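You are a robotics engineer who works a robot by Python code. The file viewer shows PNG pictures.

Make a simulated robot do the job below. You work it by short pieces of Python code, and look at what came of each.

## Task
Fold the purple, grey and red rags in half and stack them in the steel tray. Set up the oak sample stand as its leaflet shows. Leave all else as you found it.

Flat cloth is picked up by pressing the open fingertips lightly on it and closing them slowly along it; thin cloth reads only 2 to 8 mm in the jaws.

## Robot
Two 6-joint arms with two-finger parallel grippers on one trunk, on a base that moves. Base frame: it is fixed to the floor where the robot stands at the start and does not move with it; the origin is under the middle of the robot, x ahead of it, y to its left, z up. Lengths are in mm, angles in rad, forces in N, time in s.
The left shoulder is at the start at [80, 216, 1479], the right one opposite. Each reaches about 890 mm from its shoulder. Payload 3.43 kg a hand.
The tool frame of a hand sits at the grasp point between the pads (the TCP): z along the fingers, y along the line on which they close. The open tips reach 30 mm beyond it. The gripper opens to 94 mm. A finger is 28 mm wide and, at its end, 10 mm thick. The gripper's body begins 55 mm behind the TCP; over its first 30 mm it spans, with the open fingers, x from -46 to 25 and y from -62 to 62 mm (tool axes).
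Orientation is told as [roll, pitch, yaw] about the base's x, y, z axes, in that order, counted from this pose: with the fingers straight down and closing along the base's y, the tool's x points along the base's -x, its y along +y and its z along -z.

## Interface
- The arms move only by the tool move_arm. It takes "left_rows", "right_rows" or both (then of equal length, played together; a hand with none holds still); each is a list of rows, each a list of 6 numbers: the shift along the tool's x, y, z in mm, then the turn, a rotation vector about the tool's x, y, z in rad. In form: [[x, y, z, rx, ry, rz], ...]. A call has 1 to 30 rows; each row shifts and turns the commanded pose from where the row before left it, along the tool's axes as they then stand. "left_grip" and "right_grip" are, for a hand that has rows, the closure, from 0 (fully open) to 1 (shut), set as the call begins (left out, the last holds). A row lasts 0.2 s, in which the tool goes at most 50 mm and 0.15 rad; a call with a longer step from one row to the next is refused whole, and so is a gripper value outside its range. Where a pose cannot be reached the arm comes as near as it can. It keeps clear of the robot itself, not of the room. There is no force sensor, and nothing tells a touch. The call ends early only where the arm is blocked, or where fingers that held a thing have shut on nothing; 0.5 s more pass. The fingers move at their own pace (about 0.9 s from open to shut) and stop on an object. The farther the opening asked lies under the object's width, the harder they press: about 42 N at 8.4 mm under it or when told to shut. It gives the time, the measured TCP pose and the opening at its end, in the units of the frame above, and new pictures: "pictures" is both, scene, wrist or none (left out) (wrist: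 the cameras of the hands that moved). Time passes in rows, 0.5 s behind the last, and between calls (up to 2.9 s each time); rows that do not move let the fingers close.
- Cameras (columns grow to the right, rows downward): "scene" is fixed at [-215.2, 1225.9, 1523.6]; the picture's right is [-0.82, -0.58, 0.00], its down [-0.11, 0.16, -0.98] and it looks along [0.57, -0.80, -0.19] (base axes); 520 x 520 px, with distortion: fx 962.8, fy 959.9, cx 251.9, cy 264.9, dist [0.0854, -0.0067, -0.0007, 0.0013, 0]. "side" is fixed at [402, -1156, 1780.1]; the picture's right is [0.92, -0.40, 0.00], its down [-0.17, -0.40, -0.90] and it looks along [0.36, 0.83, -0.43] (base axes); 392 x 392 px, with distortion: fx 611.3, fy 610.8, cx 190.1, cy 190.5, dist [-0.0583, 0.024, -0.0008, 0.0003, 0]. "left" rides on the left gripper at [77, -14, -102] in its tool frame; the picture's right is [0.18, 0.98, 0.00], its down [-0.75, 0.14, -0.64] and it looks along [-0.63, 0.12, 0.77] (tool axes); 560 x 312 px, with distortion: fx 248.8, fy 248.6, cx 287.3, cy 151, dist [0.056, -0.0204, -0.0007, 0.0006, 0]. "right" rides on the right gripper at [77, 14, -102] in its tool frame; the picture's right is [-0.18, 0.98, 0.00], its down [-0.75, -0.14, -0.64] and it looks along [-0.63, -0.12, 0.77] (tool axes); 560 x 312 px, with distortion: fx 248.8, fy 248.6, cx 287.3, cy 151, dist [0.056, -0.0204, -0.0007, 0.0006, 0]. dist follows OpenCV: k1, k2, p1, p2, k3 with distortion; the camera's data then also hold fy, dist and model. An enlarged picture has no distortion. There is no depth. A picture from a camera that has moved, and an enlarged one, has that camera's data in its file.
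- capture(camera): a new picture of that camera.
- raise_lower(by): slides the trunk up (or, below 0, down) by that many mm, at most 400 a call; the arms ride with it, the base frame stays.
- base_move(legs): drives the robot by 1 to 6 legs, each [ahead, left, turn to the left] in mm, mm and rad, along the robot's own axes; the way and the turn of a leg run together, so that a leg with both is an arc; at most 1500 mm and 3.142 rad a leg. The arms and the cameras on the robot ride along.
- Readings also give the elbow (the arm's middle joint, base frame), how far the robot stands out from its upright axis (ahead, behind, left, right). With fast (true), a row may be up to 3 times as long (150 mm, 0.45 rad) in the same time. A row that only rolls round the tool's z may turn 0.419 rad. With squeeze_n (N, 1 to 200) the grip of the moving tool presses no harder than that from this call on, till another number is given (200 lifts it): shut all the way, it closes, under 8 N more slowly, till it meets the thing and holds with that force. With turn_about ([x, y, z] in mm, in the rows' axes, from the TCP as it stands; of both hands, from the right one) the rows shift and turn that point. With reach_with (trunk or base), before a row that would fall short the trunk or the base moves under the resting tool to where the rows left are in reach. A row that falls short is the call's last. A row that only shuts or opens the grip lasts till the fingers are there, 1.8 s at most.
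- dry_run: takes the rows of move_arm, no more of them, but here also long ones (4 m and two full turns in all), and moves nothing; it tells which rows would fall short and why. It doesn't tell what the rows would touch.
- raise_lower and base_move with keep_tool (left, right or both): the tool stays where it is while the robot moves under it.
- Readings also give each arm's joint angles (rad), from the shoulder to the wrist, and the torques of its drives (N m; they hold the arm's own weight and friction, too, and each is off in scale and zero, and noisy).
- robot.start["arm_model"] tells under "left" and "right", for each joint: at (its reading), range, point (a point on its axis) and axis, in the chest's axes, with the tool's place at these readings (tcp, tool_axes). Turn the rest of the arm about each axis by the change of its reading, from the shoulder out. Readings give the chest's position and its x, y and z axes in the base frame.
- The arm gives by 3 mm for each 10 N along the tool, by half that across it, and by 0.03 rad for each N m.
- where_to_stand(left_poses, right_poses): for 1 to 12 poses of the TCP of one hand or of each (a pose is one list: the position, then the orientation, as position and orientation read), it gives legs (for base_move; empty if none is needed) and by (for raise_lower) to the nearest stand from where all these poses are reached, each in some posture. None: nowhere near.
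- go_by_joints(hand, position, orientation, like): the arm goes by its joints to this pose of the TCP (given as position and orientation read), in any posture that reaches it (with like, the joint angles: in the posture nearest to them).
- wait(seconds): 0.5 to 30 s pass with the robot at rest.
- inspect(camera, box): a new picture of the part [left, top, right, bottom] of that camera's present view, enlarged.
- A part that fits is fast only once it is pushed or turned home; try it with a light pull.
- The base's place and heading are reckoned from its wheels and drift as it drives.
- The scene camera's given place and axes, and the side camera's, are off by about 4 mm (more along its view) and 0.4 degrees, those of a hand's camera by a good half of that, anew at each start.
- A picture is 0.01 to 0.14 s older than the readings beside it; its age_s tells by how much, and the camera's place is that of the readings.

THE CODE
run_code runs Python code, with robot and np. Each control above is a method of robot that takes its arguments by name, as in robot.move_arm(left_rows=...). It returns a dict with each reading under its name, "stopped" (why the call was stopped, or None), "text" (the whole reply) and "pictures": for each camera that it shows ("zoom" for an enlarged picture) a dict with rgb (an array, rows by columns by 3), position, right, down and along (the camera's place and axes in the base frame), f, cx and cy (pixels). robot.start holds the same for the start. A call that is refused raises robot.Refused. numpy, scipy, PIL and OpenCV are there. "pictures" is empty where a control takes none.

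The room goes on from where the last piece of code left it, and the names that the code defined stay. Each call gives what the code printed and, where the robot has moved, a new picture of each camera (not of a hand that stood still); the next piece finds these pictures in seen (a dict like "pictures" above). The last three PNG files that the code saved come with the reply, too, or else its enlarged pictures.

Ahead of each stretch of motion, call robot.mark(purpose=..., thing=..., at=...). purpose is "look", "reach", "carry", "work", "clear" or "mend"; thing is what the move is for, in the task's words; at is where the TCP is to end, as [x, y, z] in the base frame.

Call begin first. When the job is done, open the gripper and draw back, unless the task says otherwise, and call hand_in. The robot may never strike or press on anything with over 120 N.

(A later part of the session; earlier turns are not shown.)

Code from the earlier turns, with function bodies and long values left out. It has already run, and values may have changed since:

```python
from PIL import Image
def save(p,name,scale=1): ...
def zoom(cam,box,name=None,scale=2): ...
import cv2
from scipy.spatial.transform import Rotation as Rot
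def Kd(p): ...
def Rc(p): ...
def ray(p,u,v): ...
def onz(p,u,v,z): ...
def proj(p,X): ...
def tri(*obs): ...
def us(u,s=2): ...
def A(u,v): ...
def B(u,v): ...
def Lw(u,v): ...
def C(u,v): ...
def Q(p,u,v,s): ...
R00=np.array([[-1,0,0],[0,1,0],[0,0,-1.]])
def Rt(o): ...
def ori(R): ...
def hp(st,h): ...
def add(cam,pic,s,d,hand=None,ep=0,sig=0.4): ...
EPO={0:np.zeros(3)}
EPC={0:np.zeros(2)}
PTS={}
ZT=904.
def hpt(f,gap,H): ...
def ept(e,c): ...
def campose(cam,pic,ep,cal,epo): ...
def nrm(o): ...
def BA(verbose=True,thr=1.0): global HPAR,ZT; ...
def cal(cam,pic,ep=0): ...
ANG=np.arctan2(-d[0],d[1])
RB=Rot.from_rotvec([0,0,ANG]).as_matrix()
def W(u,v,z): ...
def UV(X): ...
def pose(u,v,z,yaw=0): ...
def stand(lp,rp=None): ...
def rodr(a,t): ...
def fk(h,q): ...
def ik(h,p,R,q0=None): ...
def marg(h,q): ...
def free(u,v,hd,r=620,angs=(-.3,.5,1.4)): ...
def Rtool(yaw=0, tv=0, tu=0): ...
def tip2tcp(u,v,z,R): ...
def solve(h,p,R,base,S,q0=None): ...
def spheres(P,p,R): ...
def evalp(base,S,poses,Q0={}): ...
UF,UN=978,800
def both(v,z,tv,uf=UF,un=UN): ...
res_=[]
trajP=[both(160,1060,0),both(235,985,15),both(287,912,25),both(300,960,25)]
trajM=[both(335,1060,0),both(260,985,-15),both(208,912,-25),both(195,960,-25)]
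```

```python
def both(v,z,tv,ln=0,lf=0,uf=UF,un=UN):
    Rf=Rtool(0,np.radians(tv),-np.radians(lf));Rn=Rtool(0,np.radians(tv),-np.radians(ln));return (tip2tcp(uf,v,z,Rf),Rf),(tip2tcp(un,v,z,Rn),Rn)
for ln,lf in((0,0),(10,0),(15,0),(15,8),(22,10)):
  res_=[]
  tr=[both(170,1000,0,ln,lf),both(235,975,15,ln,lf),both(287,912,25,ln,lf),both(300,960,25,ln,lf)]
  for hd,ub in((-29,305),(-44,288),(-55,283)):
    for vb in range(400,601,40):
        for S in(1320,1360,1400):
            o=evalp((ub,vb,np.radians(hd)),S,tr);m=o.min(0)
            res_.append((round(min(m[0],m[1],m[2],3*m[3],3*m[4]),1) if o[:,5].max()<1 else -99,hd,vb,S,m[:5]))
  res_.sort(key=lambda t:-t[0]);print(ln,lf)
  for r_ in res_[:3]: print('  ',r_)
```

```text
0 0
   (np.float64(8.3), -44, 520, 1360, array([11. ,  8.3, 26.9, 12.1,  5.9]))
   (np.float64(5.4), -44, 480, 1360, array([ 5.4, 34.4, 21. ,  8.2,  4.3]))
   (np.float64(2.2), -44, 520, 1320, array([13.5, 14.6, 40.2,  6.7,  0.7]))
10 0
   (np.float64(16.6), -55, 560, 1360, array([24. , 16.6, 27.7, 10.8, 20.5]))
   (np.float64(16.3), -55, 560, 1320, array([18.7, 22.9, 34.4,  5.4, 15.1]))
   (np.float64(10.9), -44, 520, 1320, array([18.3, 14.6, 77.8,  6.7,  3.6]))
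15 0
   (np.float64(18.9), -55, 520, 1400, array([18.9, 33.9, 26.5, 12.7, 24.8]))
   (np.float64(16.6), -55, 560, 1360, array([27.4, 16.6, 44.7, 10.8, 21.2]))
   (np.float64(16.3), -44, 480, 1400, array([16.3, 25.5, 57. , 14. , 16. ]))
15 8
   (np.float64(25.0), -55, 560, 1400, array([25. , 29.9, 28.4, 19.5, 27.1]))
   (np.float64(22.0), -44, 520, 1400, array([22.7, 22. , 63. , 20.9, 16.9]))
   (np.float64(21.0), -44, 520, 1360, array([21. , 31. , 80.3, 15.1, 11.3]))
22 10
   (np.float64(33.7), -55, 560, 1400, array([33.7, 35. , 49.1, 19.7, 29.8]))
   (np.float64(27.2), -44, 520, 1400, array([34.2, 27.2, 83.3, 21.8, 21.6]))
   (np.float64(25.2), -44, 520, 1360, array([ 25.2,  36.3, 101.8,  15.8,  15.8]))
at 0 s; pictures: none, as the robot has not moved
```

```python
for ln,lf in((15,8),(20,10)):
  res_=[]
  tr=[both(170,1062,0,ln,lf),both(235,975,15,ln,lf),both(287,912,25,ln,lf),both(300,960,25,ln,lf)]
  for hd,ub in((-44,288),(-50,285)):
    for vb in range(470,571,25):
        for S in(1390,1410,1430):
            o=evalp((ub,vb,np.radians(hd)),S,tr);m=o.min(0)
            res_.append((round(min(m[0],m[1],m[2],3*m[3],3*m[4]),1) if o[:,5].max()<1 else -99,hd,vb,S,m[:5]))
  res_.sort(key=lambda t:-t[0]);print(ln,lf)
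  for r_ in res_[:4]: print('  ',r_)
print('pickup, rag centre v=0')
for ln,lf in((0,0),(8,0),(10,5)):
  res_=[]
  tr=[both(0,899,0,ln,lf,702,524),both(0,1000,0,12,6,702,524),both(0,1062,0,18,9,702,524)]
  for ub in range(0,161,40):
    for vb in range(200,441,40):
        o=evalp((ub,vb,np.radians(-48)),1410,tr);m=o.min(0)
        res_.append((round(min(m[0],m[1],m[2],3*m[3],3*m[4]),1) if o[:,5].max()<1 else -99,ub,vb,m[:5]))
  res_.sort(key=lambda t:-t[0]);print(ln,lf)
  for r_ in res_[:5]: print('  ',r_)
```

```text
15 8
   (np.float64(27.0), -50, 545, 1390, array([27. , 39. , 48.8, 10.7, 12.2]))
   (np.float64(23.3), -50, 545, 1410, array([23.3, 35.7, 39.9, 13.4, 14.8]))
   (np.float64(21.3), -44, 520, 1390, array([24.7, 36.5, 67.5, 11.4,  7.1]))
   (np.float64(21.0), -44, 520, 1410, array([21. , 33.3, 58.4, 14. ,  9.7]))
20 10
   (np.float64(31.2), -50, 545, 1410, array([31.2, 41. , 54.7, 13.6, 17.3]))
   (np.float64(30.7), -50, 545, 1390, array([30.7, 44.3, 64. , 11. , 14.7]))
   (np.float64(29.7), -44, 520, 1390, array([29.7, 42. , 82.5, 11.6, 10.1]))
   (np.float64(29.0), -44, 520, 1410, array([29. , 38.6, 73. , 14.2, 12.8]))
pickup, rag centre v=0
0 0
   (np.float64(10.4), 40, 320, array([24.4, 15.6, 17.5,  3.5,  9.2]))
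   (np.float64(9.7), 80, 360, array([34.7, 15.8, 44.2,  3.2,  5.5]))
   (np.float64(7.4), 120, 400, array([34.7, 11.2, 66.9,  3.8,  2.5]))
   (np.float64(-0.1), 160, 440, array([34.7,  1.9, 85.1,  5.4, -0. ]))
   (np.float64(-0.6), 40, 280, array([13. , 39.2, 23.3, -0.2,  8.5]))
8 0
   (np.float64(10.4), 40, 320, array([24.4, 15.6, 45.4,  3.5,  9.2]))
   (np.float64(9.9), 0, 280, array([ 9.9, 10.6, 15.8,  4.5, 13.8]))
   (np.float64(9.7), 80, 360, array([39.8, 15.8, 71.3,  3.2,  5.5]))
   (np.float64(7.4), 120, 400, array([44.6, 11.2, 92.8,  3.8,  2.5]))
   (np.float64(-0.1), 160, 440, array([ 44.6,   1.9, 109.5,   5.4,  -0. ]))
10 5
   (np.float64(10.4), 40, 320, array([24.4, 28.8, 52. ,  3.5,  9.2]))
   (np.float64(9.9), 0, 280, array([ 9.9, 25. , 22.6,  4.5, 13.8]))
   (np.float64(9.7), 80, 360, array([39.8, 27.8, 77.6,  3.2,  5.5]))
   (np.float64(7.4), 120, 400, array([42.8, 21.9, 98.8,  3.8,  2.5]))
   (np.float64(3.3), 40, 360, array([37.7,  3.3, 43.3,  8.1, 10.2]))
at 0 s; pictures: none, as the robot has not moved
```

```python
from scipy.spatial.transform import Slerp
from scipy.ndimage import gaussian_filter1d
st=dict(robot.start)
def upd(r):
    global st
    st.update({k:v for k,v in r.items() if k!='pictures'});return r
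def cur(h): return np.array(st[h+'_position'],float),Rt(st[h+'_orientation'])
def basep():
    x,y,h=st['robot x, y, heading'];u,v,_=UV([x,y,0]);return (u,v,h-ANG)
def show():
    for h in('left','right'):
        p,R=cur(h);print(h,'tip',UV(p+30*R[:,2]),'rot',np.degrees(Rot.from_matrix(RB.T@R@R00.T).as_euler('xyz')),'gap',st[h+'_finger_gap'])
    b=basep();print('base',np.round(b[:2],1),round(np.degrees(b[2]),2),'S',st['chest position'][2],'t',st['clock'],'stopped',st['stopped'])
def plan(wps,v=42,w=0.12,blend=0.35,start=None,ease=1.0,speeds=None):
    hs=list(wps);P={h:[(start or {}).get(h) or cur(h)]+list(wps[h]) for h in hs};n=len(P[hs[0]])
    c=[0]
    for i in range(1,n):
        vv=speeds[i-1] if speeds else v
        c.append(c[-1]+max(1e-3,max(max(np.linalg.norm(P[h][i][0]-P[h][i-1][0])/vv,Rot.from_matrix(P[h][i-1][1].T@P[h][i][1]).magnitude()/w) for h in hs)))
    c=np.array(c);T=c[-1];ds=0.02;s=np.arange(-3,T+3,ds);sc=np.clip(s,0,T)
    N=max(1,int(np.ceil(T+ease)));t=np.arange(1,N+1)/N
    a=min(.5,max(1e-3,(N-T)/N));vm=1/(1-a)
    f=np.where(t<a,vm*t**2/(2*a),np.where(t>1-a,1-vm*(1-t)**2/(2*a),vm*(t-a/2)))*T
    out={};poses={}
    for h in hs:
        R0_=P[h][0][1];X=np.array([np.r_[p,Rot.from_matrix(R0_.T@R).as_rotvec()] for p,R in P[h]])
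        D=np.array([np.interp(sc,c,X[:,k]) for k in range(6)]).T
        if blend>0 and n>2:
            G=gaussian_filter1d(D,blend/ds,axis=0,mode='nearest')
            wt=np.clip(np.minimum(s,T-s)/(2.5*blend),0,1)[:,None]**2;D=D*(1-wt)+G*wt
        Y=np.array([np.interp(f,s,D[:,k]) for k in range(6)]).T;Y[-1]=X[-1]
        p,R=P[h][0];rows=[];ps=[]
        for y in Y:
            Rn=R0_@Rot.from_rotvec(y[3:]).as_matrix()
            rows.append([float(q) for q in np.r_[R.T@(y[:3]-p),Rot.from_matrix(R.T@Rn).as_rotvec()]]);p,R=y[:3],Rn;ps.append((p,R))
        out[h+'_rows']=rows;poses[h]=ps
    return out,poses
def go(wps,grip=None,pics=None,dry=False,extra={},**kw):
    rows,poses=plan(wps,**kw)
    if dry:
        r=robot.dry_run(**rows);print(len(list(rows.values())[0]),'rows:',r['text'][:600]);return r
    a=dict(rows);a.update(extra)
    for h,g in (grip or {}).items(): a[h+'_grip']=float(np.clip(1-g/94.,0,1))
    if pics: a['pictures']=pics
    r=upd(robot.move_arm(**a))
    if r['stopped']: print('STOPPED',r['stopped'])
    return r
def legs_to(*targets):
    u,v,h=basep();L=[]
    for U,V,H in targets:
        th=H-h;d=rodr([0,0,1],-h)[:2,:2]@np.array([U-u,V-v])
        if abs(th)>1e-4:
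            M=np.array([[np.sin(th),-(1-np.cos(th))],[1-np.cos(th),np.sin(th)]])/th;d=np.linalg.solve(M,d)
        L.append([float(d[0]),float(d[1]),float(th)]);u,v,h=U,V,H
    return L
for x,y in[(-75,525),(-75,600),(0,525),(0,225),(-75,225),(75,0),(150,600),(75,525)]:
    u,v,_=UV([x,y,0]);print((round(u),round(v)),free(u,v,np.radians(-30)-ANG))
HD=np.radians(-48)
print(legs_to((60,540,HD)))
```

```text
(56, 527) None
(75, 600) (array([ 74.1, 598.9]), np.float64(-44.3), -100.0)
(129, 509) (array([128.4, 507.7]), np.float64(-44.3), -100.0)
(55, 218) (array([ 54.6, 216.9]), np.float64(-44.3), -100.0)
(-17, 237) (array([-18.1, 235.4]), np.float64(-44.3), -100.0)
(73, -18) (array([ 71.9, -19.6]), np.float64(-44.3), -100.0)
(293, 545) (array([292.2, 543.5]), np.float64(-44.3), -100.0)
(202, 490) (array([201.1, 489.3]), np.float64(-44.3), -100.0)
[[-230.95867227151268, 501.9098782046232, -0.5891852629045367]]
at 0 s; pictures: scene, side
```

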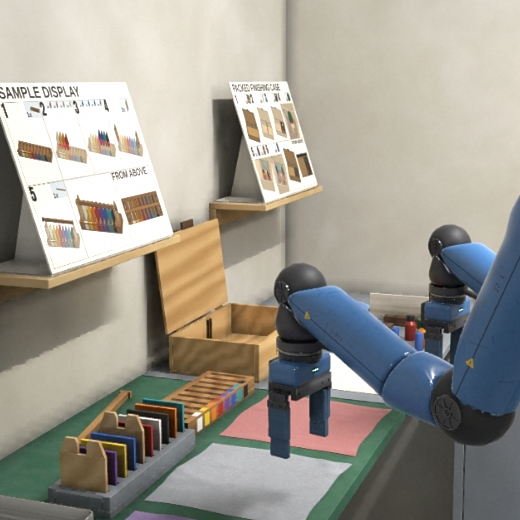

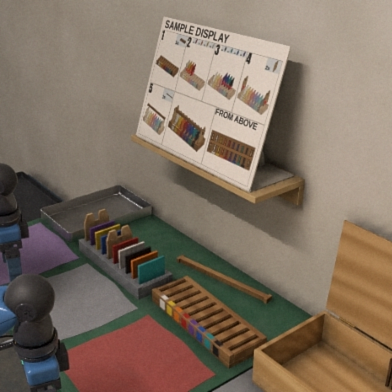

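```python
for x,y in[(-75,525),(-150,525),(-75,450),(-150,600)]:
    u,v,_=UV([x,y,0]);print((round(u),round(v)),[free(u,v,np.radians(hd)-ANG,r) for r in(612,620) for hd in(-30,-45)])
KEEP={}
for n,c,b in[('sc_rack1','scene',[45,425,135,515]),('sc_rack2','scene',[110,385,200,475]),('sc_stand','scene',[160,355,260,455]),('sc_bar','scene',[70,375,160,465]),
  ('sd_rack1','side',[75,200,141,266]),('sd_rack2','side',[108,233,178,303]),('sd_st1','side',[147,268,217,338]),('sd_st2','side',[200,300,270,370]),('sd_bar1','side',[165,235,231,301]),('sd_bar2','side',[220,260,286,326]),('sd_tray1','side',[35,180,105,250]),('sd_tray2','side',[90,170,160,240])]:
    KEEP[n]=zoom(c,b)
def virt(base,S,ps):
    # poses as they'd stand to the robot at base/S, carried over to the robot's present place
    Rb=rodr([0,0,1],ANG+base[2]);c=W(base[0],base[1],S);b=basep();Rn=rodr([0,0,1],ANG+b[2]);cn=W(b[0],b[1],st['chest position'][2])
    return [(Rn@Rb.T@(p-c)+cn,Rn@Rb.T@R) for p,R in ps]
def drylong(base,S,tr):
    rows={}
    for i,h in enumerate(('left','right')):
        p,R=cur(h);rr=[]
        for q,Rq in virt(base,S,[t[i] for t in tr]):
            rr.append([float(x) for x in np.r_[R.T@(q-p),Rot.from_matrix(R.T@Rq).as_rotvec()]]);p,R=q,Rq
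        rows[h+'_rows']=rr
    print(robot.dry_run(**rows)['text'])
drylong((60,540,HD),1410,[both(198,990,0,0,0,702,524),both(198,899,0,0,0,702,524),both(198,1000,0,12,6,702,524),both(198,1062,0,18,9,702,524)])
drylong((286,535,HD),1410,[both(170,1062,0,18,9),both(235,975,15,18,9),both(287,912,25,18,9),both(300,960,25,18,9)])
save(KEEP['sd_tray1'],'a.png',2.5)
```

```text
(56, 527) [None, None, None, None]
(-16, 546) [None, None, None, None]
(38, 455) [None, None, None, None]
(2, 618) [None, None, None, None]
right hand would fall short: row 1 (row 1: joint 5 at its end (1 is at the shoulder); short by 414.0 mm and 0.698 rad; no clear posture reaches the last pose from here; it does with the base 0.0 mm ahead and 100.0 to the left; with reach_with the robot looks for a place from which the rows are in reach)
every row is in reach
at 0 s; pictures: scene, side, a.png
```

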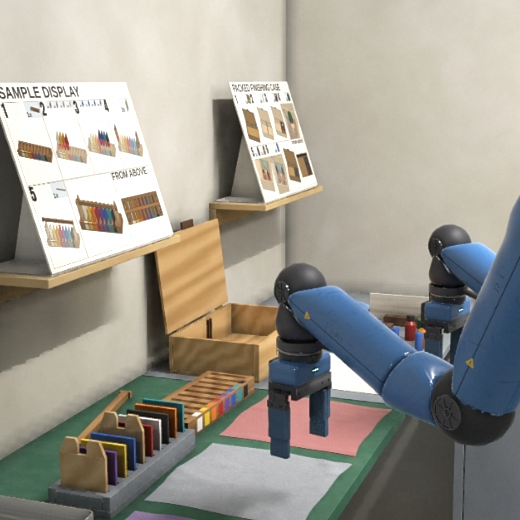

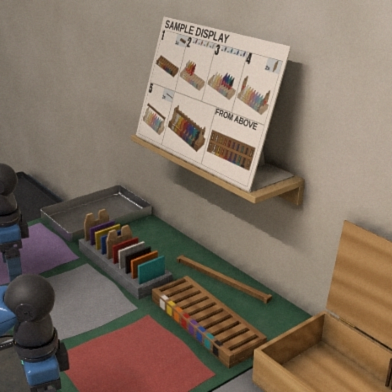

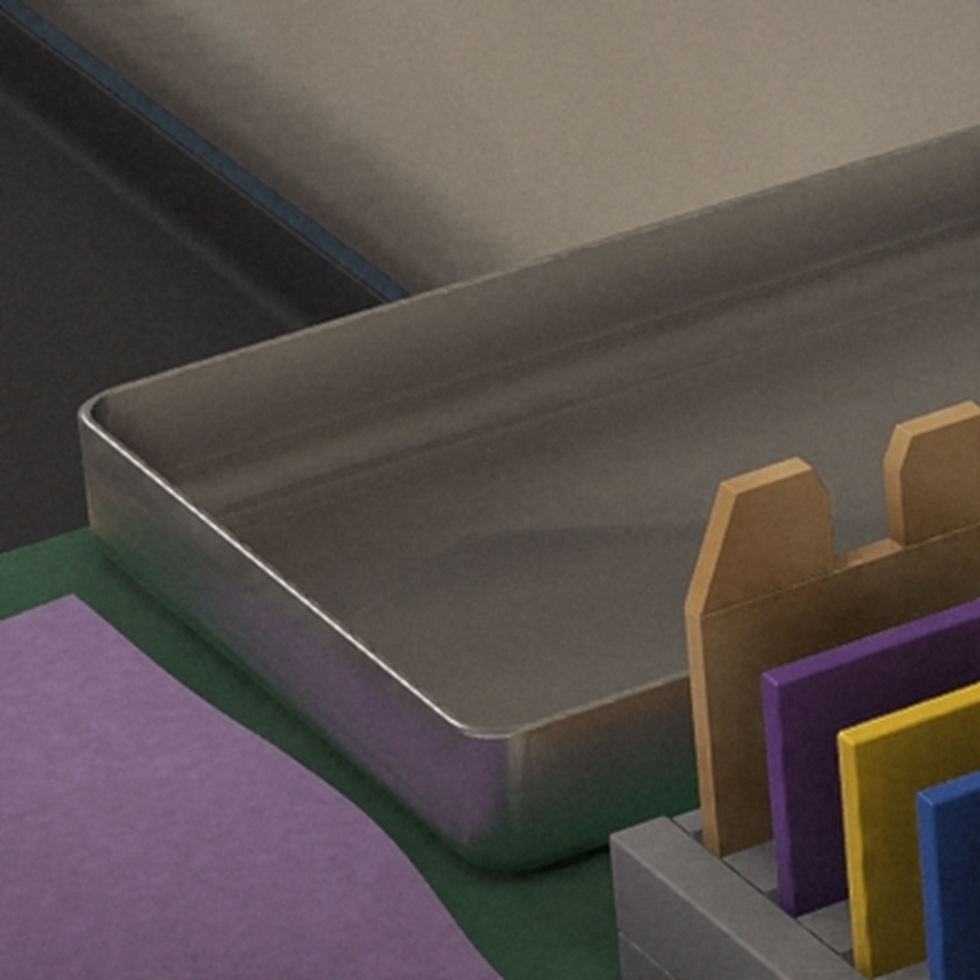

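```python
for hd in(-45,-30,-15,0):
    print('heading',round(hd-np.degrees(ANG)))
    for y in range(75,751,75):
        row=[]
        for x in range(-225,226,75):
            u,v,_=UV([x,y,0])
            if u<-110 or u>280: continue
            f=free(u,v,np.radians(hd)-ANG)
            ok=f is not None and np.hypot(f[0][0]-u,f[0][1]-v)<10
            row.append(f"({u:.0f},{v:.0f}){'+' if ok else '-'}")
        print('  ',' '.join(row))
```

```text
heading -59
   (-54,91)- (18,73)- (91,54)- (164,36)- (237,17)-
   (-108,182)- (-36,164)- (37,145)- (110,127)- (182,108)- (255,90)-
   (-90,255)- (-17,237)- (55,218)- (128,200)- (201,181)- (273,163)-
   (-72,328)- (1,309)- (74,291)- (147,272)- (219,254)-
   (-53,400)- (20,382)- (92,363)- (165,345)- (238,327)-
   (-107,492)- (-35,473)- (38,455)- (111,436)- (183,418)- (256,399)-
   (-89,564)- (-16,546)- (56,527)- (129,509)- (202,490)- (275,472)-
   (-70,637)- (2,618)- (75,600)- (148,582)- (220,563)-
   (-52,710)- (21,691)- (93,673)- (166,654)- (239,636)-
   (-34,782)- (39,764)- (112,745)- (185,727)- (257,708)-
heading -44
   (-54,91)+ (18,73)+ (91,54)+ (164,36)+ (237,17)+
   (-108,182)+ (-36,164)+ (37,145)+ (110,127)+ (182,108)+ (255,90)+
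   (-90,255)- (-17,237)+ (55,218)+ (128,200)+ (201,181)+ (273,163)+
   (-72,328)- (1,309)- (74,291)+ (147,272)+ (219,254)+
   (-53,400)- (20,382)- (92,363)+ (165,345)+ (238,327)+
   (-107,492)- (-35,473)- (38,455)- (111,436)+ (183,418)+ (256,399)+
   (-89,564)- (-16,546)- (56,527)- (129,509)+ (202,490)+ (275,472)+
   (-70,637)- (2,618)- (75,600)+ (148,582)+ (220,563)+
   (-52,710)- (21,691)- (93,673)+ (166,654)+ (239,636)+
   (-34,782)- (39,764)- (112,745)+ (185,727)+ (257,708)+
heading -29
   (-54,91)+ (18,73)+ (91,54)+ (164,36)+ (237,17)+
   (-108,182)+ (-36,164)+ (37,145)+ (110,127)+ (182,108)+ (255,90)+
   (-90,255)- (-17,237)+ (55,218)+ (128,200)+ (201,181)+ (273,163)+
   (-72,328)- (1,309)- (74,291)+ (147,272)+ (219,254)+
   (-53,400)- (20,382)- (92,363)+ (165,345)+ (238,327)+
   (-107,492)- (-35,473)- (38,455)- (111,436)+ (183,418)+ (256,399)+
   (-89,564)- (-16,546)- (56,527)- (129,509)+ (202,490)+ (275,472)+
   (-70,637)- (2,618)- (75,600)+ (148,582)+ (220,563)+
   (-52,710)- (21,691)- (93,673)+ (166,654)+ (239,636)+
   (-34,782)- (39,764)- (112,745)+ (185,727)+ (257,708)+
heading -14
   (-54,91)+ (18,73)+ (91,54)+ (164,36)+ (237,17)+
   (-108,182)+ (-36,164)+ (37,145)+ (110,127)+ (182,108)+ (255,90)+
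   (-90,255)- (-17,237)+ (55,218)+ (128,200)+ (201,181)+ (273,163)+
   (-72,328)- (1,309)- (74,291)+ (147,272)+ (219,254)+
   (-53,400)- (20,382)- (92,363)+ (165,345)+ (238,327)+
   (-107,492)- (-35,473)- (38,455)- (111,436)+ (183,418)+ (256,399)+
   (-89,564)- (-16,546)- (56,527)- (129,509)+ (202,490)+ (275,472)+
   (-70,637)- (2,618)- (75,600)+ (148,582)+ (220,563)+
   (-52,710)- (21,691)- (93,673)+ (166,654)+ (239,636)+
   (-34,782)- (39,764)- (112,745)+ (185,727)+ (257,708)+
at 0 s; pictures: scene, side
```

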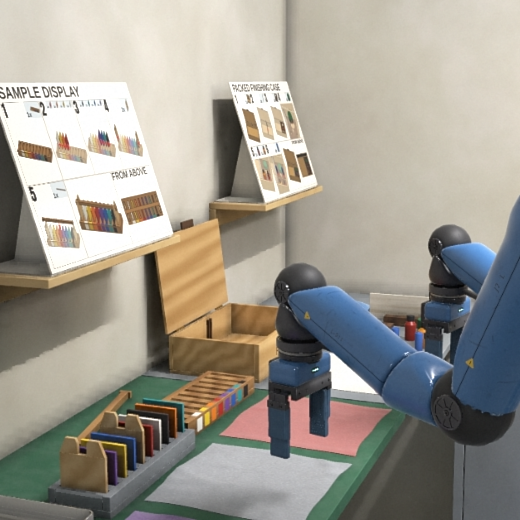

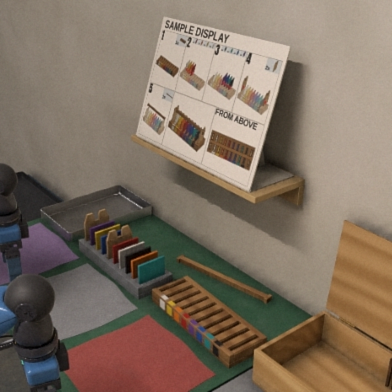

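```python
for ub,vb,hd in((120,560,-48),(120,580,-48),(110,550,-45)):
  for S in(1410,1430):
    tr=[both(198,899,0,0,0,702,524),both(198,990,0,10,5,707,529),both(190,1062,0,18,9,732,554)]
    print(ub,vb,hd,S);print(evalp((ub,vb,np.radians(hd)),S,tr))
PB=(120,565,HD)
def drylong(base,S,tr,pre=None):
    rows={}
    for i,h in enumerate(('left','right')):
        p,R=cur(h);rr=[]
        for q,Rq in ([pre[h]] if pre else [])+virt(base,S,[t[i] for t in tr]):
            rr.append([float(x) for x in np.r_[R.T@(q-p),Rot.from_matrix(R.T@Rq).as_rotvec()]]);p,R=q,Rq
        rows[h+'_rows']=rr
    print(robot.dry_run(**rows)['text'])
pre={'left':(np.array([600,150,1010.]),Rt([0,0,.5])),'right':(np.array([560,-140,1000.]),Rt([0,0,.4]))}
drylong(PB,1420,[both(198,930,0,0,0,702,524),both(198,899,0,0,0,702,524),both(198,990,0,10,5,707,529),both(190,1062,0,18,9,732,554)],pre)
drylong((286,535,HD),1420,[both(170,1062,0,18,9),both(235,975,15,18,9),both(287,912,25,18,9),both(300,960,25,18,9)],pre)
```

```text
120 560 -48 1410
[[ 34.7  38.2  78.   22.2  15.2   0. ]
 [ 42.8  80.8 144.8   8.6   6.9   0. ]
 [ 43.8  87.2 167.6   3.3   4.7   0. ]]
120 560 -48 1430
[[ 34.7  29.3  68.6  26.2  18.8   0. ]
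 [ 42.8  74.2 137.4  11.7  10.    0. ]
 [ 46.9  83.  162.4   5.9   7.5   0. ]]
120 580 -48 1410
[[ 34.7  24.1  72.4  25.6  16.    0. ]
 [ 42.8  65.7 138.5  11.1   7.5   0. ]
 [ 50.   71.7 160.8   5.8   5.3   0. ]]
120 580 -48 1430
[[ 34.7  15.4  63.1  30.2  19.6   0. ]
 [ 42.8  59.3 131.2  14.1  10.6   0. ]
 [ 50.   67.6 155.6   8.4   8.1   0. ]]
110 550 -45 1410
[[ 34.7  28.9  82.5  24.4  14.6   0. ]
 [ 42.8  71.2 149.8  10.3   6.5   0. ]
 [ 42.9  77.3 173.1   5.1   4.2   0. ]]
110 550 -45 1430
[[ 34.7  20.2  73.   28.7  18.1   0. ]
 [ 42.8  64.8 142.4  13.3   9.6   0. ]
 [ 46.3  73.1 167.8   7.7   7.1   0. ]]
every row is in reach
every row is in reach
at 0 s; pictures: scene, side
```

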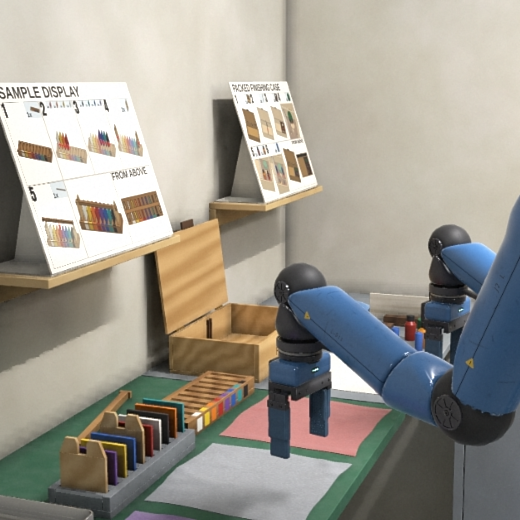

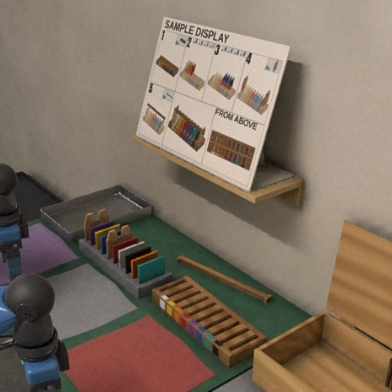

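```python
robot.mark(purpose='reach',thing='purple rag',at=[float(x) for x in W(702,198,955)])
r=upd(robot.base_move(legs=legs_to((125,260,HD),PB)));print(r['text']);show()
```

```text
clock: 4.8
left_position: [457.9, 389.9, 1025.9]
left_orientation: [0.0, 0.0, -0.583]
left_finger_gap: 94.1
left_joint angles: [-0.267, 0.279, 0.0, 1.693, 0.0, -1.974, 0.267]
left_joint torques: [-0.23, 12.4, -0.51, 9.27, 0.0, -0.01, -0.08]
left_elbow: [255.0, 619.0, 1141.0]
right_position: [187.9, 15.7, 1025.8]
right_orientation: [-0.002, 0.0, -0.585]
right_finger_gap: 94.1
right_joint angles: [0.346, 0.253, 0.0, 1.73, -0.002, -1.983, -0.344]
right_joint torques: [-0.17, 13.46, 0.94, 6.62, -0.03, 0.0, -0.08]
right_elbow: [5.0, 260.0, 1137.0]
trunk travel left (down, up): [-810.0, 30.0]
robot x, y, heading: [-20.3, 585.8, -0.579]
stands out: [550.0, 370.0, 360.0, 420.0]
chest position: [-19.3, 586.3, 1478.6]
chest axes: [[0.8353, -0.5498, 0.0004], [0.5498, 0.8353, -0.0009], [0.0001, 0.001, 1.0]]
left tip [539.7 265.3 995.9] rot [  0.    0.  -47.6] gap 94.1
right tip [185.9 -31.1 995.8] rot [ -0.1   0.  -47.8] gap 94.1
base [124.4 572.8] -47.42 S 1478.6 t 4.8 stopped None
at 5 s; pictures: scene, right, left, side
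```

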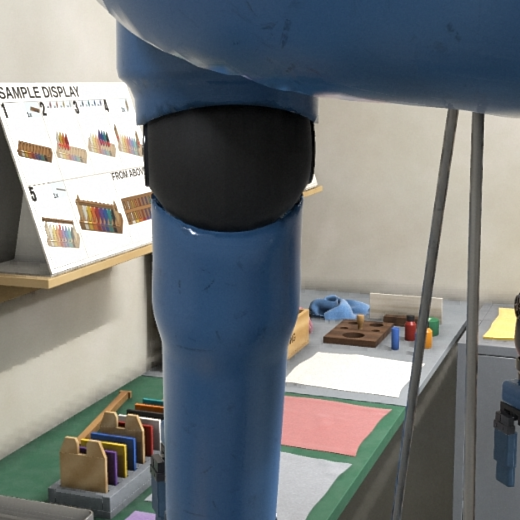

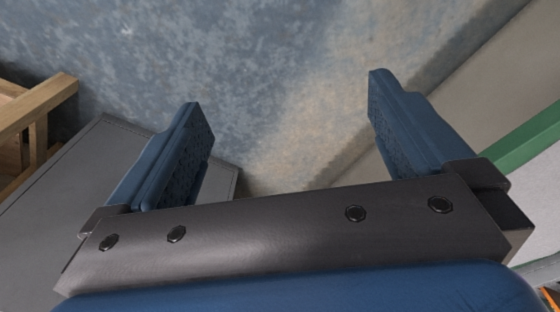

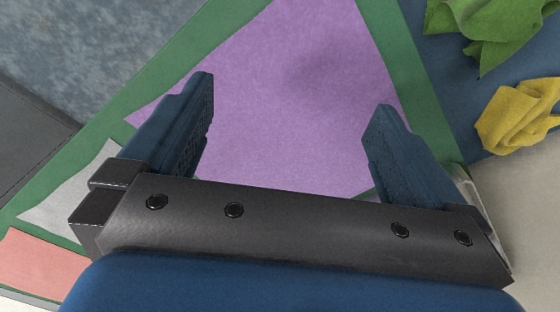

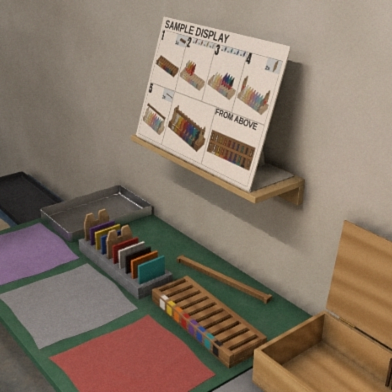

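```python
L1=seen['left'];SD1=seen['side'];HL1=hp(st,'left')
l,r_=both(198,1000,0,0,0,702,524)
pl,Rl=cur('left');pr,Rr=cur('right')
midL=((pl*.25+l[0]*.75),Rtool(np.radians(-12)));midR=(W(400,60,1025),Rtool(np.radians(-20)))
wps={'left':[midL,l],'right':[midR,r_]}
rr=go(wps,dry=True)
if 'every row' in rr['text']:
    robot.mark(purpose='reach',thing='purple rag',at=[float(x) for x in W(702,198,929)])
    r=go(wps,grip={'left':50,'right':50});show()
```

```text
11 rows: every row is in reach
left tip [ 702.   197.2 1000. ] rot [0.1 0.1 0.1] gap 50.4
right tip [523.9 197.2 999.8] rot [-0.1 -0.2 -0.3] gap 49.4
base [124.5 572.6] -47.42 S 1478.6 t 7.4 stopped None
at 7 s; pictures: scene, right, left, side
```

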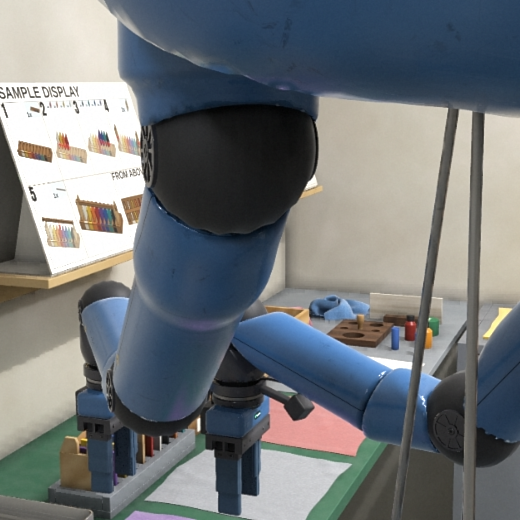

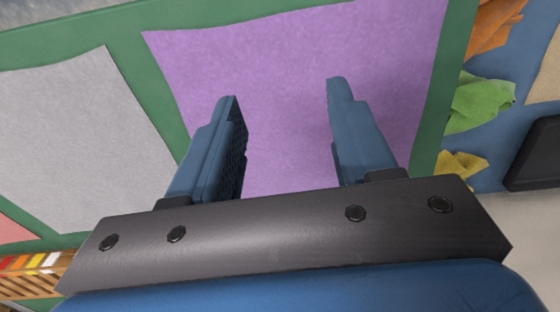

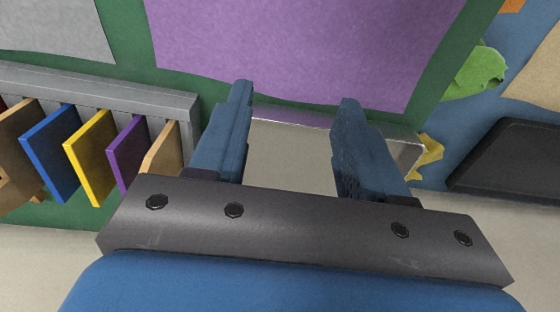

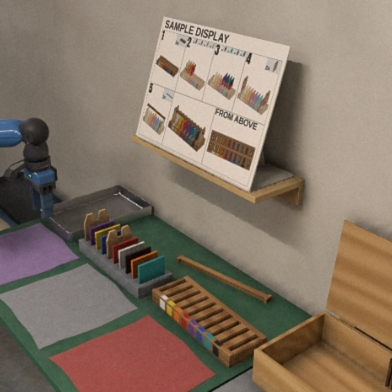

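```python
L2=seen['left'];R2=seen['right'];HL2=hp(st,'left');HR2=hp(st,'right')
save(L2,'a.png',2);save(R2,'b.png',2)
ZS=zoom('scene',[70,395,280,520],'c.png',2)
```

```text
at 7 s; pictures: a.png, b.png, c.png
```

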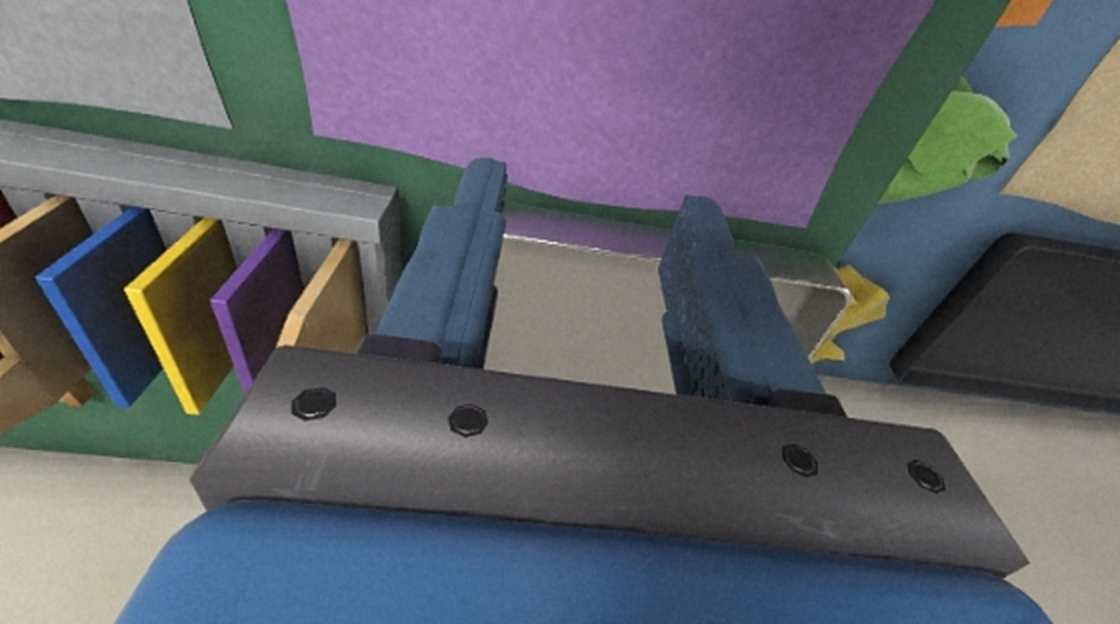

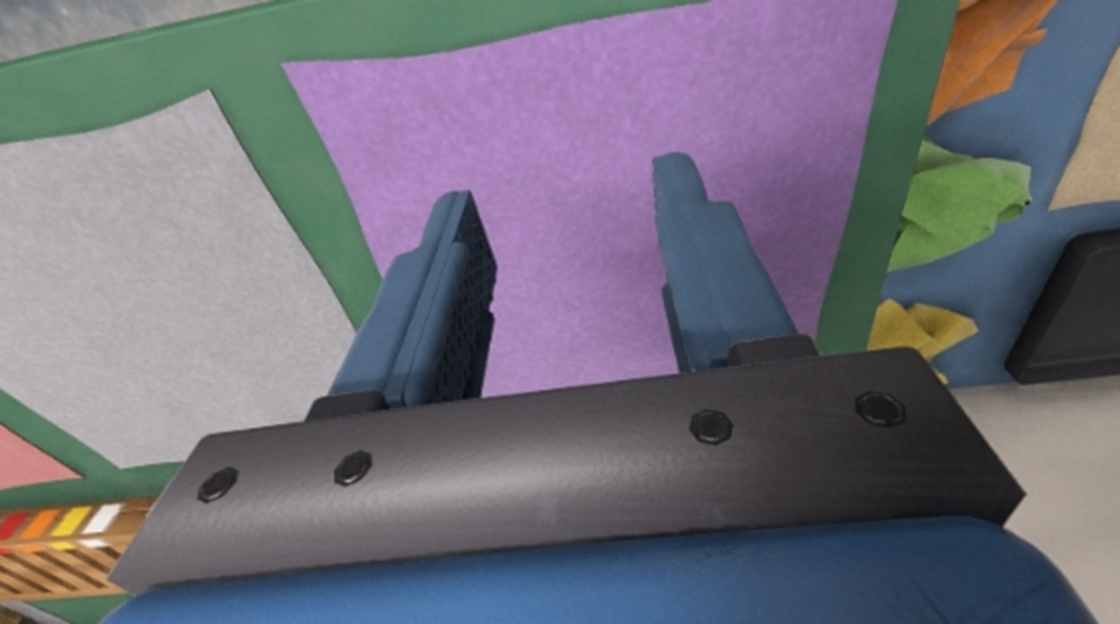

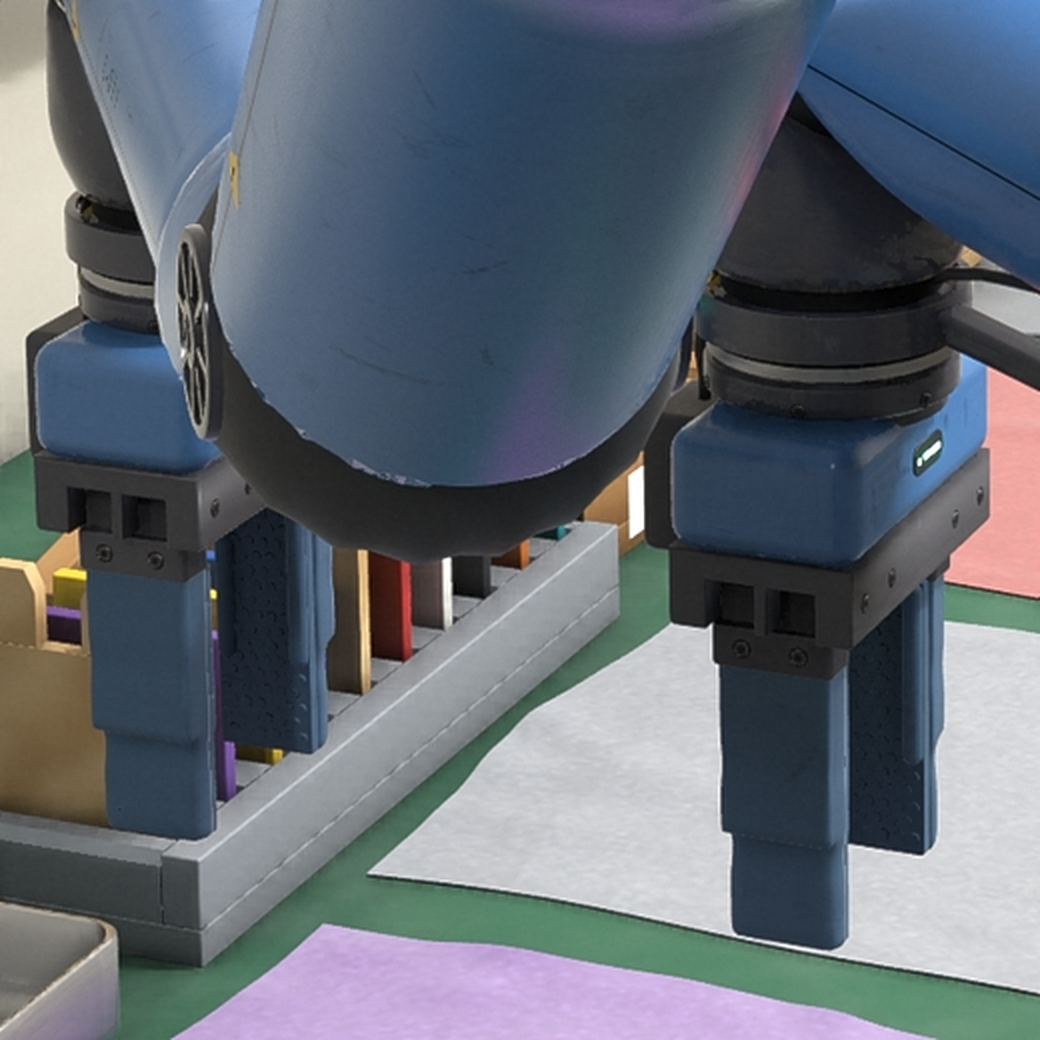

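```python
def newep():
    e=max(EPO)+1;c=np.array(st['robot x, y, heading'][:2],float)
    Rz,t=ept(EPO[e-1],EPC[e-1]);d=(Rz@np.r_[c,0]+t)[:2]-c
    EPO[e]=np.r_[d,EPO[e-1][2]];EPC[e]=c;return e
EP=newep()
add('left',L2,2,dict(T_gFL=(232,128),T_pFR=(314,134),T_pFL=(808,227)),ep=EP,sig=0.6)
add('right',R2,2,dict(T_gNL=(210,89),T_pNR=(282,64),T_gFR=(120,468),T_rFL=(85,477)),ep=EP,sig=0.7)
add('scene',ZS,2,{'f-+':(104,553),'f++':(156,560),'b+1':(215,507),'t+-':(310,753)},HL2,ep=EP,sig=.5)
add('scene',ZS,2,{'f-+':(741,649),'f++':(798,656),'b+1':(865,602),'b+2':(892,578),'b-2':(956,519),'b-1':(980,495),'t+-':(922,855)},HR2,ep=EP,sig=.5)
add('scene',ZS,2,dict(T_gFL=(367,876),T_pFR=(323,924)),sig=.6)
BA()
def toR(X,ep=None):
    # true (fitted) frame -> the robot's reckoned frame
    ep=EP if ep is None else ep;Rz,t=ept(EPO[ep],EPC[ep]);return (np.array(X)-t)@Rz
def toW(X,ep=None):
    ep=EP if ep is None else ep;Rz,t=ept(EPO[ep],EPC[ep]);return np.array(X)@Rz.T+t
def ortho(pics,u0,u1,v0,v1,z,s=3):
    # top view, u up, v to the left
    U,V=np.meshgrid(np.arange(u1,u0,-1/s),np.arange(v1,v0,-1/s),indexing='ij')
    X=np.stack([U.ravel(),V.ravel(),np.full(U.size,z)],1)@RB.T;out=[]
    for p in pics:
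        c=(X-p['position'])@Rc(p);K,d=Kd(p);x=c[:,0]/c[:,2];y=c[:,1]/c[:,2];r2=x*x+y*y;k=1+d[0]*r2+d[1]*r2**2
        xd=x*k+2*d[2]*x*y+d[3]*(r2+2*x*x);yd=y*k+d[2]*(r2+2*y*y)+2*d[3]*x*y
        bad=(c[:,2]<=0)|(r2>2.2);mx=np.where(bad,-9,K[0,0]*xd+K[0,2]);my=np.where(bad,-9,K[1,1]*yd+K[1,2])
        im=cv2.remap(p['rgb'],mx.reshape(U.shape).astype('f4'),my.reshape(U.shape).astype('f4'),cv2.INTER_CUBIC).copy()
        g=50 if (u1-u0)>150 else 10
        for u in np.arange(np.ceil(u0/g)*g,u1,g):
            yy=int((u1-u)*s);cv2.line(im,(0,yy),(14,yy),(255,255,0),1);cv2.putText(im,str(int(u)),(15,yy+4),0,.4,(255,255,0),1)
        for v in np.arange(np.ceil(v0/g)*g,v1,g):
            xx=int((v1-v)*s);cv2.line(im,(xx,0),(xx,14),(255,255,0),1);cv2.putText(im,str(int(v)),(xx-12,26),0,.4,(255,255,0),1)
        out.append(im)
    return out
ims=ortho([cal('left',L2,EP),cal('right',R2,EP),cal('left',L1,EP)],460,800,40,360,ZT,1.6)
Image.fromarray(np.hstack(ims)).save('a.png')
for n in PTS: print(n,UV(PTS[n]),UV(toR(PTS[n])))
```

```text
rms 0.21460479059279727 ZT 900.8154584099157 H [ 23.8  39.2  21.6 -63.9   7.5  17.1 -48.7  13.4]
sd ZT 0.5737639998989985
scene [ 0.1  1.9 -2.3] [0.11, -0.36, 0.23]
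side [-1.   2.7  0.9] [-0.03, 0.15, -0.08]
left [-3.6  0.2  0.6] [-0.02, -0.06, -0.13]
right [0.4 0.7 6. ] [0.1, 0.26, 0.0]
ep 1 [ 0.5 -3.7] -0.21696966333815507
T_gFL [741.   34.9 900.4] [743.4  40.9 900.4]
T_gFR [ 737.  -213.8  900.6] [ 740.4 -207.8  900.6]
T_gNL [489.6  41.2 901. ] [492.   46.2 901. ]
T_gNR [ 485.6 -207.5  900.9] [ 488.9 -202.5  900.9]
T_pFL [740.9 320.2 900.8] [742.3 326.2 900.8]
T_pFR [736.4  71.3 900.8] [738.7  77.3 900.8]
T_pNR [485.7  77.1 900.9] [487.9  82.2 900.9]
T_rFL [ 741.9 -249.9  900.8] [ 745.3 -243.8  900.8]
T_rFR [ 737.8 -498.2  900.8] [ 742.2 -492.2  900.8]
T_rNL [ 489.  -241.9  901. ] [ 492.4 -236.9  901. ]
T_rNR [ 484.9 -492.   900.9] [ 489.3 -486.9  900.9]
W_lBL [ 897.7   16.1 1234. ] [ 900.1   22.7 1234. ]
W_lBR [ 898.8 -404.3 1233.8] [ 902.9 -397.7 1233.8]
W_sFL [ 894.8   31.5 1228.5] [ 897.2   38.1 1228.5]
W_sFR [ 894.6 -425.4 1228. ] [ 898.7 -418.8 1228. ]
at 7 s; pictures: a.png
```

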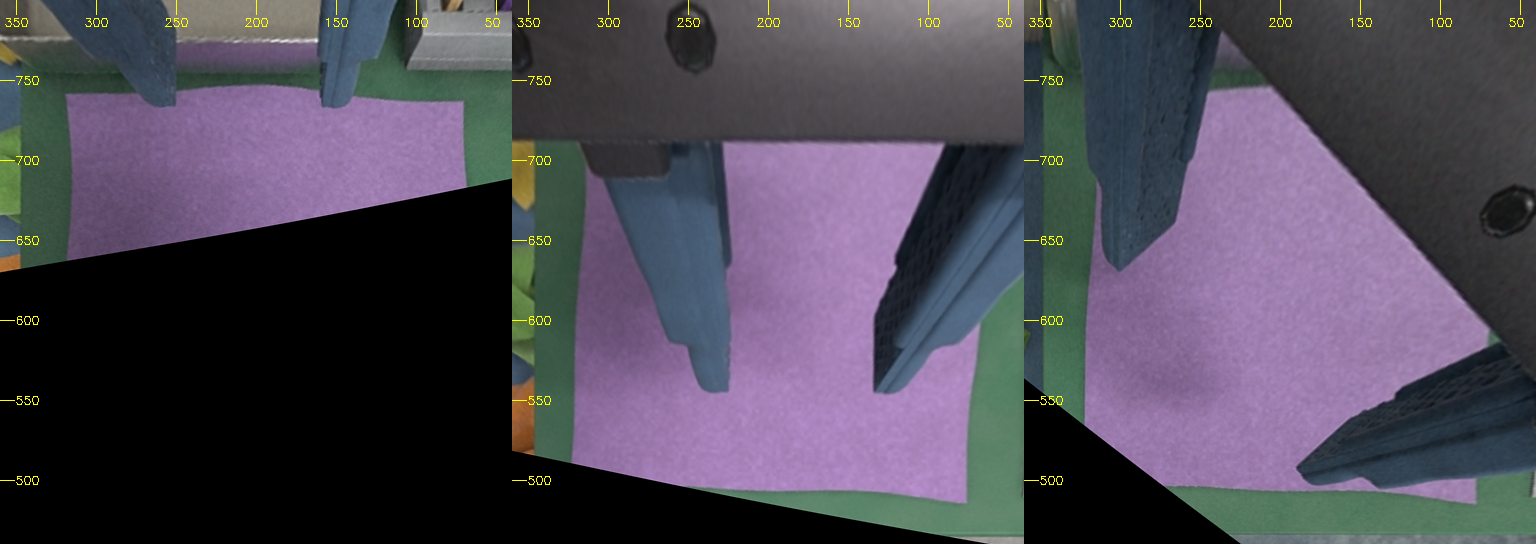

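```python
def cv(ps):
    Rz,t=ept(EPO[EP],EPC[EP]);return [((p-t)@Rz,Rz.T@R) for p,R in ps]
def goW(wps,**kw): return go({h:cv(v) for h,v in wps.items()},**kw)
def curW(h):
    Rz,t=ept(EPO[EP],EPC[EP]);p,R=cur(h);return Rz@p+t,Rz@R
def show():
    for h in('left','right'):
        p,R=curW(h);print(h,'tip',UV(p+30*R[:,2]),'rot',np.degrees(Rot.from_matrix(RB.T@R@R00.T).as_euler('xyz')),'gap',st[h+'_finger_gap'],'tq',st[h+'_joint torques'])
    b=basep();print('base',np.round(b[:2],1),round(np.degrees(b[2]),2),'S',st['chest position'][2],'t',st['clock'],'stopped',st['stopped'])
def TP(u,v,z,yaw=0,tv=0,tu=0):
    R=Rtool(np.radians(yaw),np.radians(tv),np.radians(tu));return (tip2tcp(u,v,z,R),R)
robot.mark(purpose='reach',thing='purple rag',at=[float(x) for x in toR(W(701,192.5,928.5))])
upd(robot.raise_lower(by=-59));show()
r=goW({'left':[TP(701,192.5,908,-1.5),TP(701,192.5,898.5,-1.5)],'right':[TP(523,199,908,-1.5),TP(523,199,898.5,-1.5)]},speeds=[20,5]);show()
```

```text
left tip [700.5 190.9 941.1] rot [ 0.   0.  -0.1] gap 50.4 tq [-0.16, 19.2, -0.46, 8.99, -0.06, 0.02, -0.08]
right tip [522.1 192.6 941. ] rot [ 0.  -0.1 -0.1] gap 49.4 tq [-0.5, 18.26, 0.93, 6.05, 0.08, 0.04, -0.06]
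base [124.5 572.6] -47.42 S 1419.7 t 8.7 stopped None
left tip [700.9 192.8 901.4] rot [ 0.1 -0.1 -1.3] gap 50.4 tq [-0.45, 16.21, -0.52, 7.04, 0.24, 0.06, -0.09]
right tip [522.9 198.7 901.2] rot [-0.1 -0.1 -1.7] gap 49.4 tq [-0.86, 14.65, 0.97, 4.37, 0.31, -0.05, -0.05]
base [124.5 572.6] -47.42 S 1420.0 t 10.1 stopped None
at 10 s; pictures: scene, right, left, side
```

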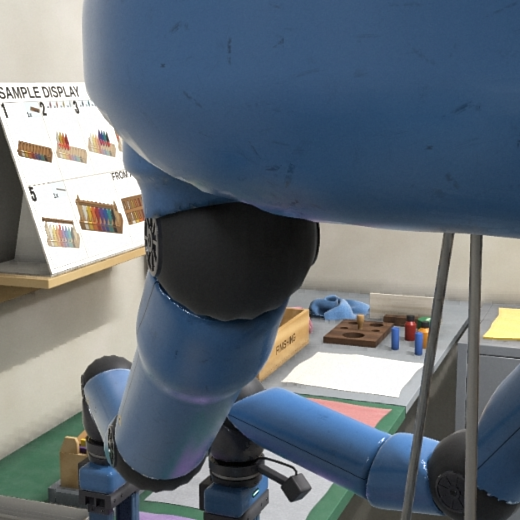

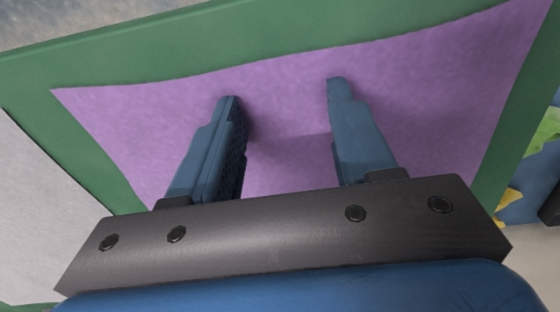

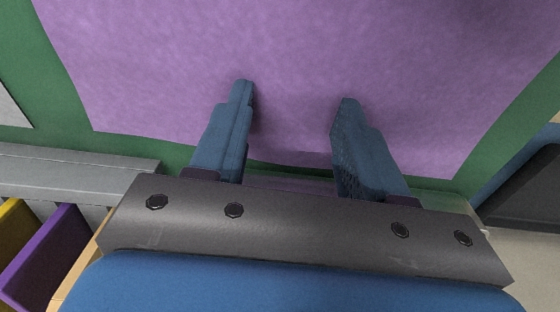

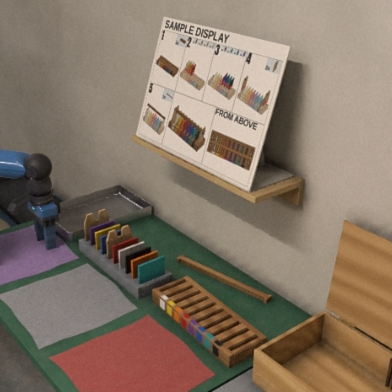

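```python
Z6=[[0,0,0,0,0,0]]
robot.mark(purpose='work',thing='purple rag',at=[float(x) for x in cur('left')[0]])
r=upd(robot.move_arm(left_rows=Z6,right_rows=Z6,left_grip=1,right_grip=1,squeeze_n=7));print(r['text']);show()
zoom('side',[0,200,110,310],'a.png',2);
```

```text
clock: 14.2
left_position: [631.7, 365.3, 931.4]
left_orientation: [-0.002, -0.003, 0.223]
left_finger_gap: 9.6
left_joint angles: [-0.07, 0.728, 0.0, 0.84, -0.002, -1.566, 0.876]
left_joint torques: [-0.7, 16.82, -0.43, 7.07, 0.06, 0.26, -0.07]
left_elbow: [379.0, 558.0, 1174.0]
right_position: [458.4, 325.9, 931.2]
right_orientation: [-0.004, -0.002, 0.225]
right_finger_gap: 2.4
right_joint angles: [-0.517, 0.518, 0.0, 1.206, -0.002, -1.724, -0.291]
right_joint torques: [-1.15, 14.52, 0.69, 3.86, 0.74, -0.36, -0.09]
right_elbow: [140.0, 347.0, 1124.0]
left joints allow a turn about the tool's z of: [3.84, -2.094]
right joints allow a turn about the tool's z of: [3.142, -2.618]
trunk travel left (down, up): [-751.0, 89.0]
robot x, y, heading: [-20.3, 585.6, -0.579]
stands out: [720.0, 370.0, 360.0, 380.0]
chest position: [-20.7, 585.1, 1419.7]
chest axes: [[0.8352, -0.55, 0.0009], [0.55, 0.8352, 0.0003], [-0.0009, 0.0002, 1.0]]
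left tip [700.5 192.7 901.4] rot [-0.1 -0.2 -1.7] gap 9.6 tq [-0.7, 16.82, -0.43, 7.07, 0.06, 0.26, -0.07]
right tip [522.8 197.8 901.2] rot [-0.2 -0.1 -1.6] gap 2.4 tq [-1.15, 14.52, 0.69, 3.86, 0.74, -0.36, -0.09]
base [124.4 572.6] -47.42 S 1419.7 t 14.2 stopped None
at 14 s; pictures: scene, right, left, side, a.png
```

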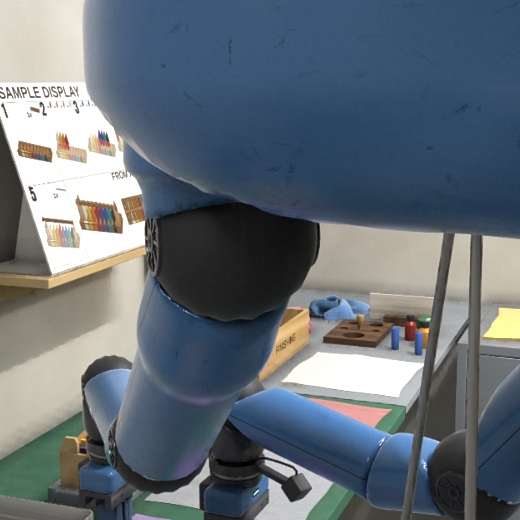

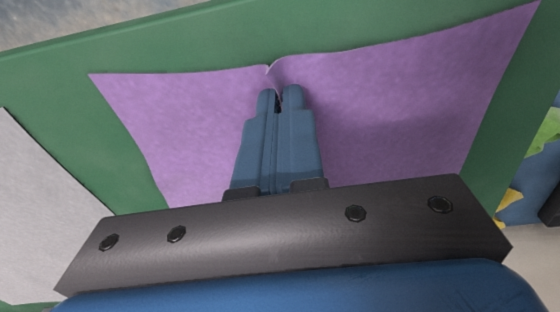

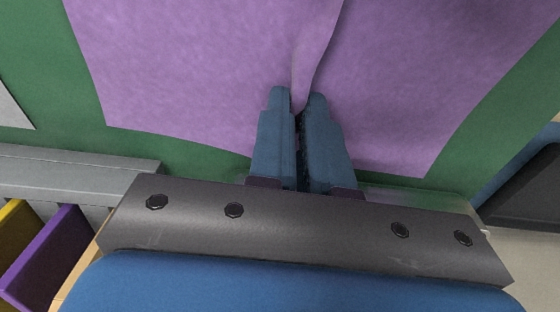

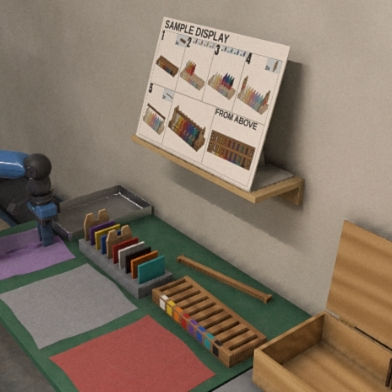

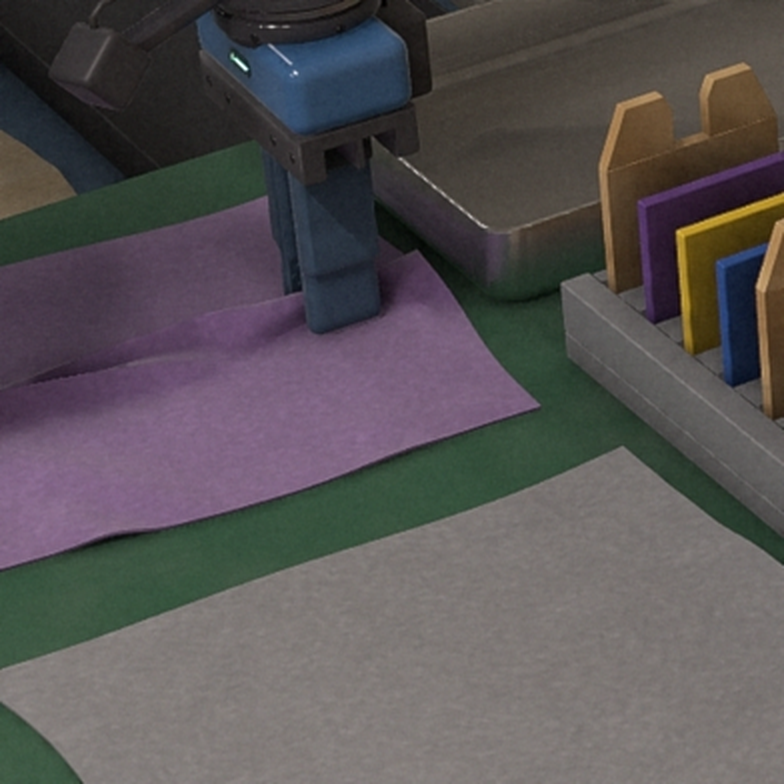

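```python
def topview(cams,u0,u1,v0,v1,z,s=1.6,name='a.png'):
    ims=ortho([cal(c,robot.capture(camera=c)['pictures'][c],EP) if isinstance(c,str) else c for c in cams],u0,u1,v0,v1,z,s)
    Image.fromarray(np.hstack(ims)).save(name)
zs=cal('side',zoom('side',[0,200,110,310]))
topview(['left','right',zs],460,800,40,360,ZT)
ph=cur('left')[0]
zoom('left',[220,30,380,150],'b.png',1.6);zoom('right',[200,30,360,150],'c.png',1.6);
```

```text
at 14 s; pictures: a.png, b.png, c.png
```

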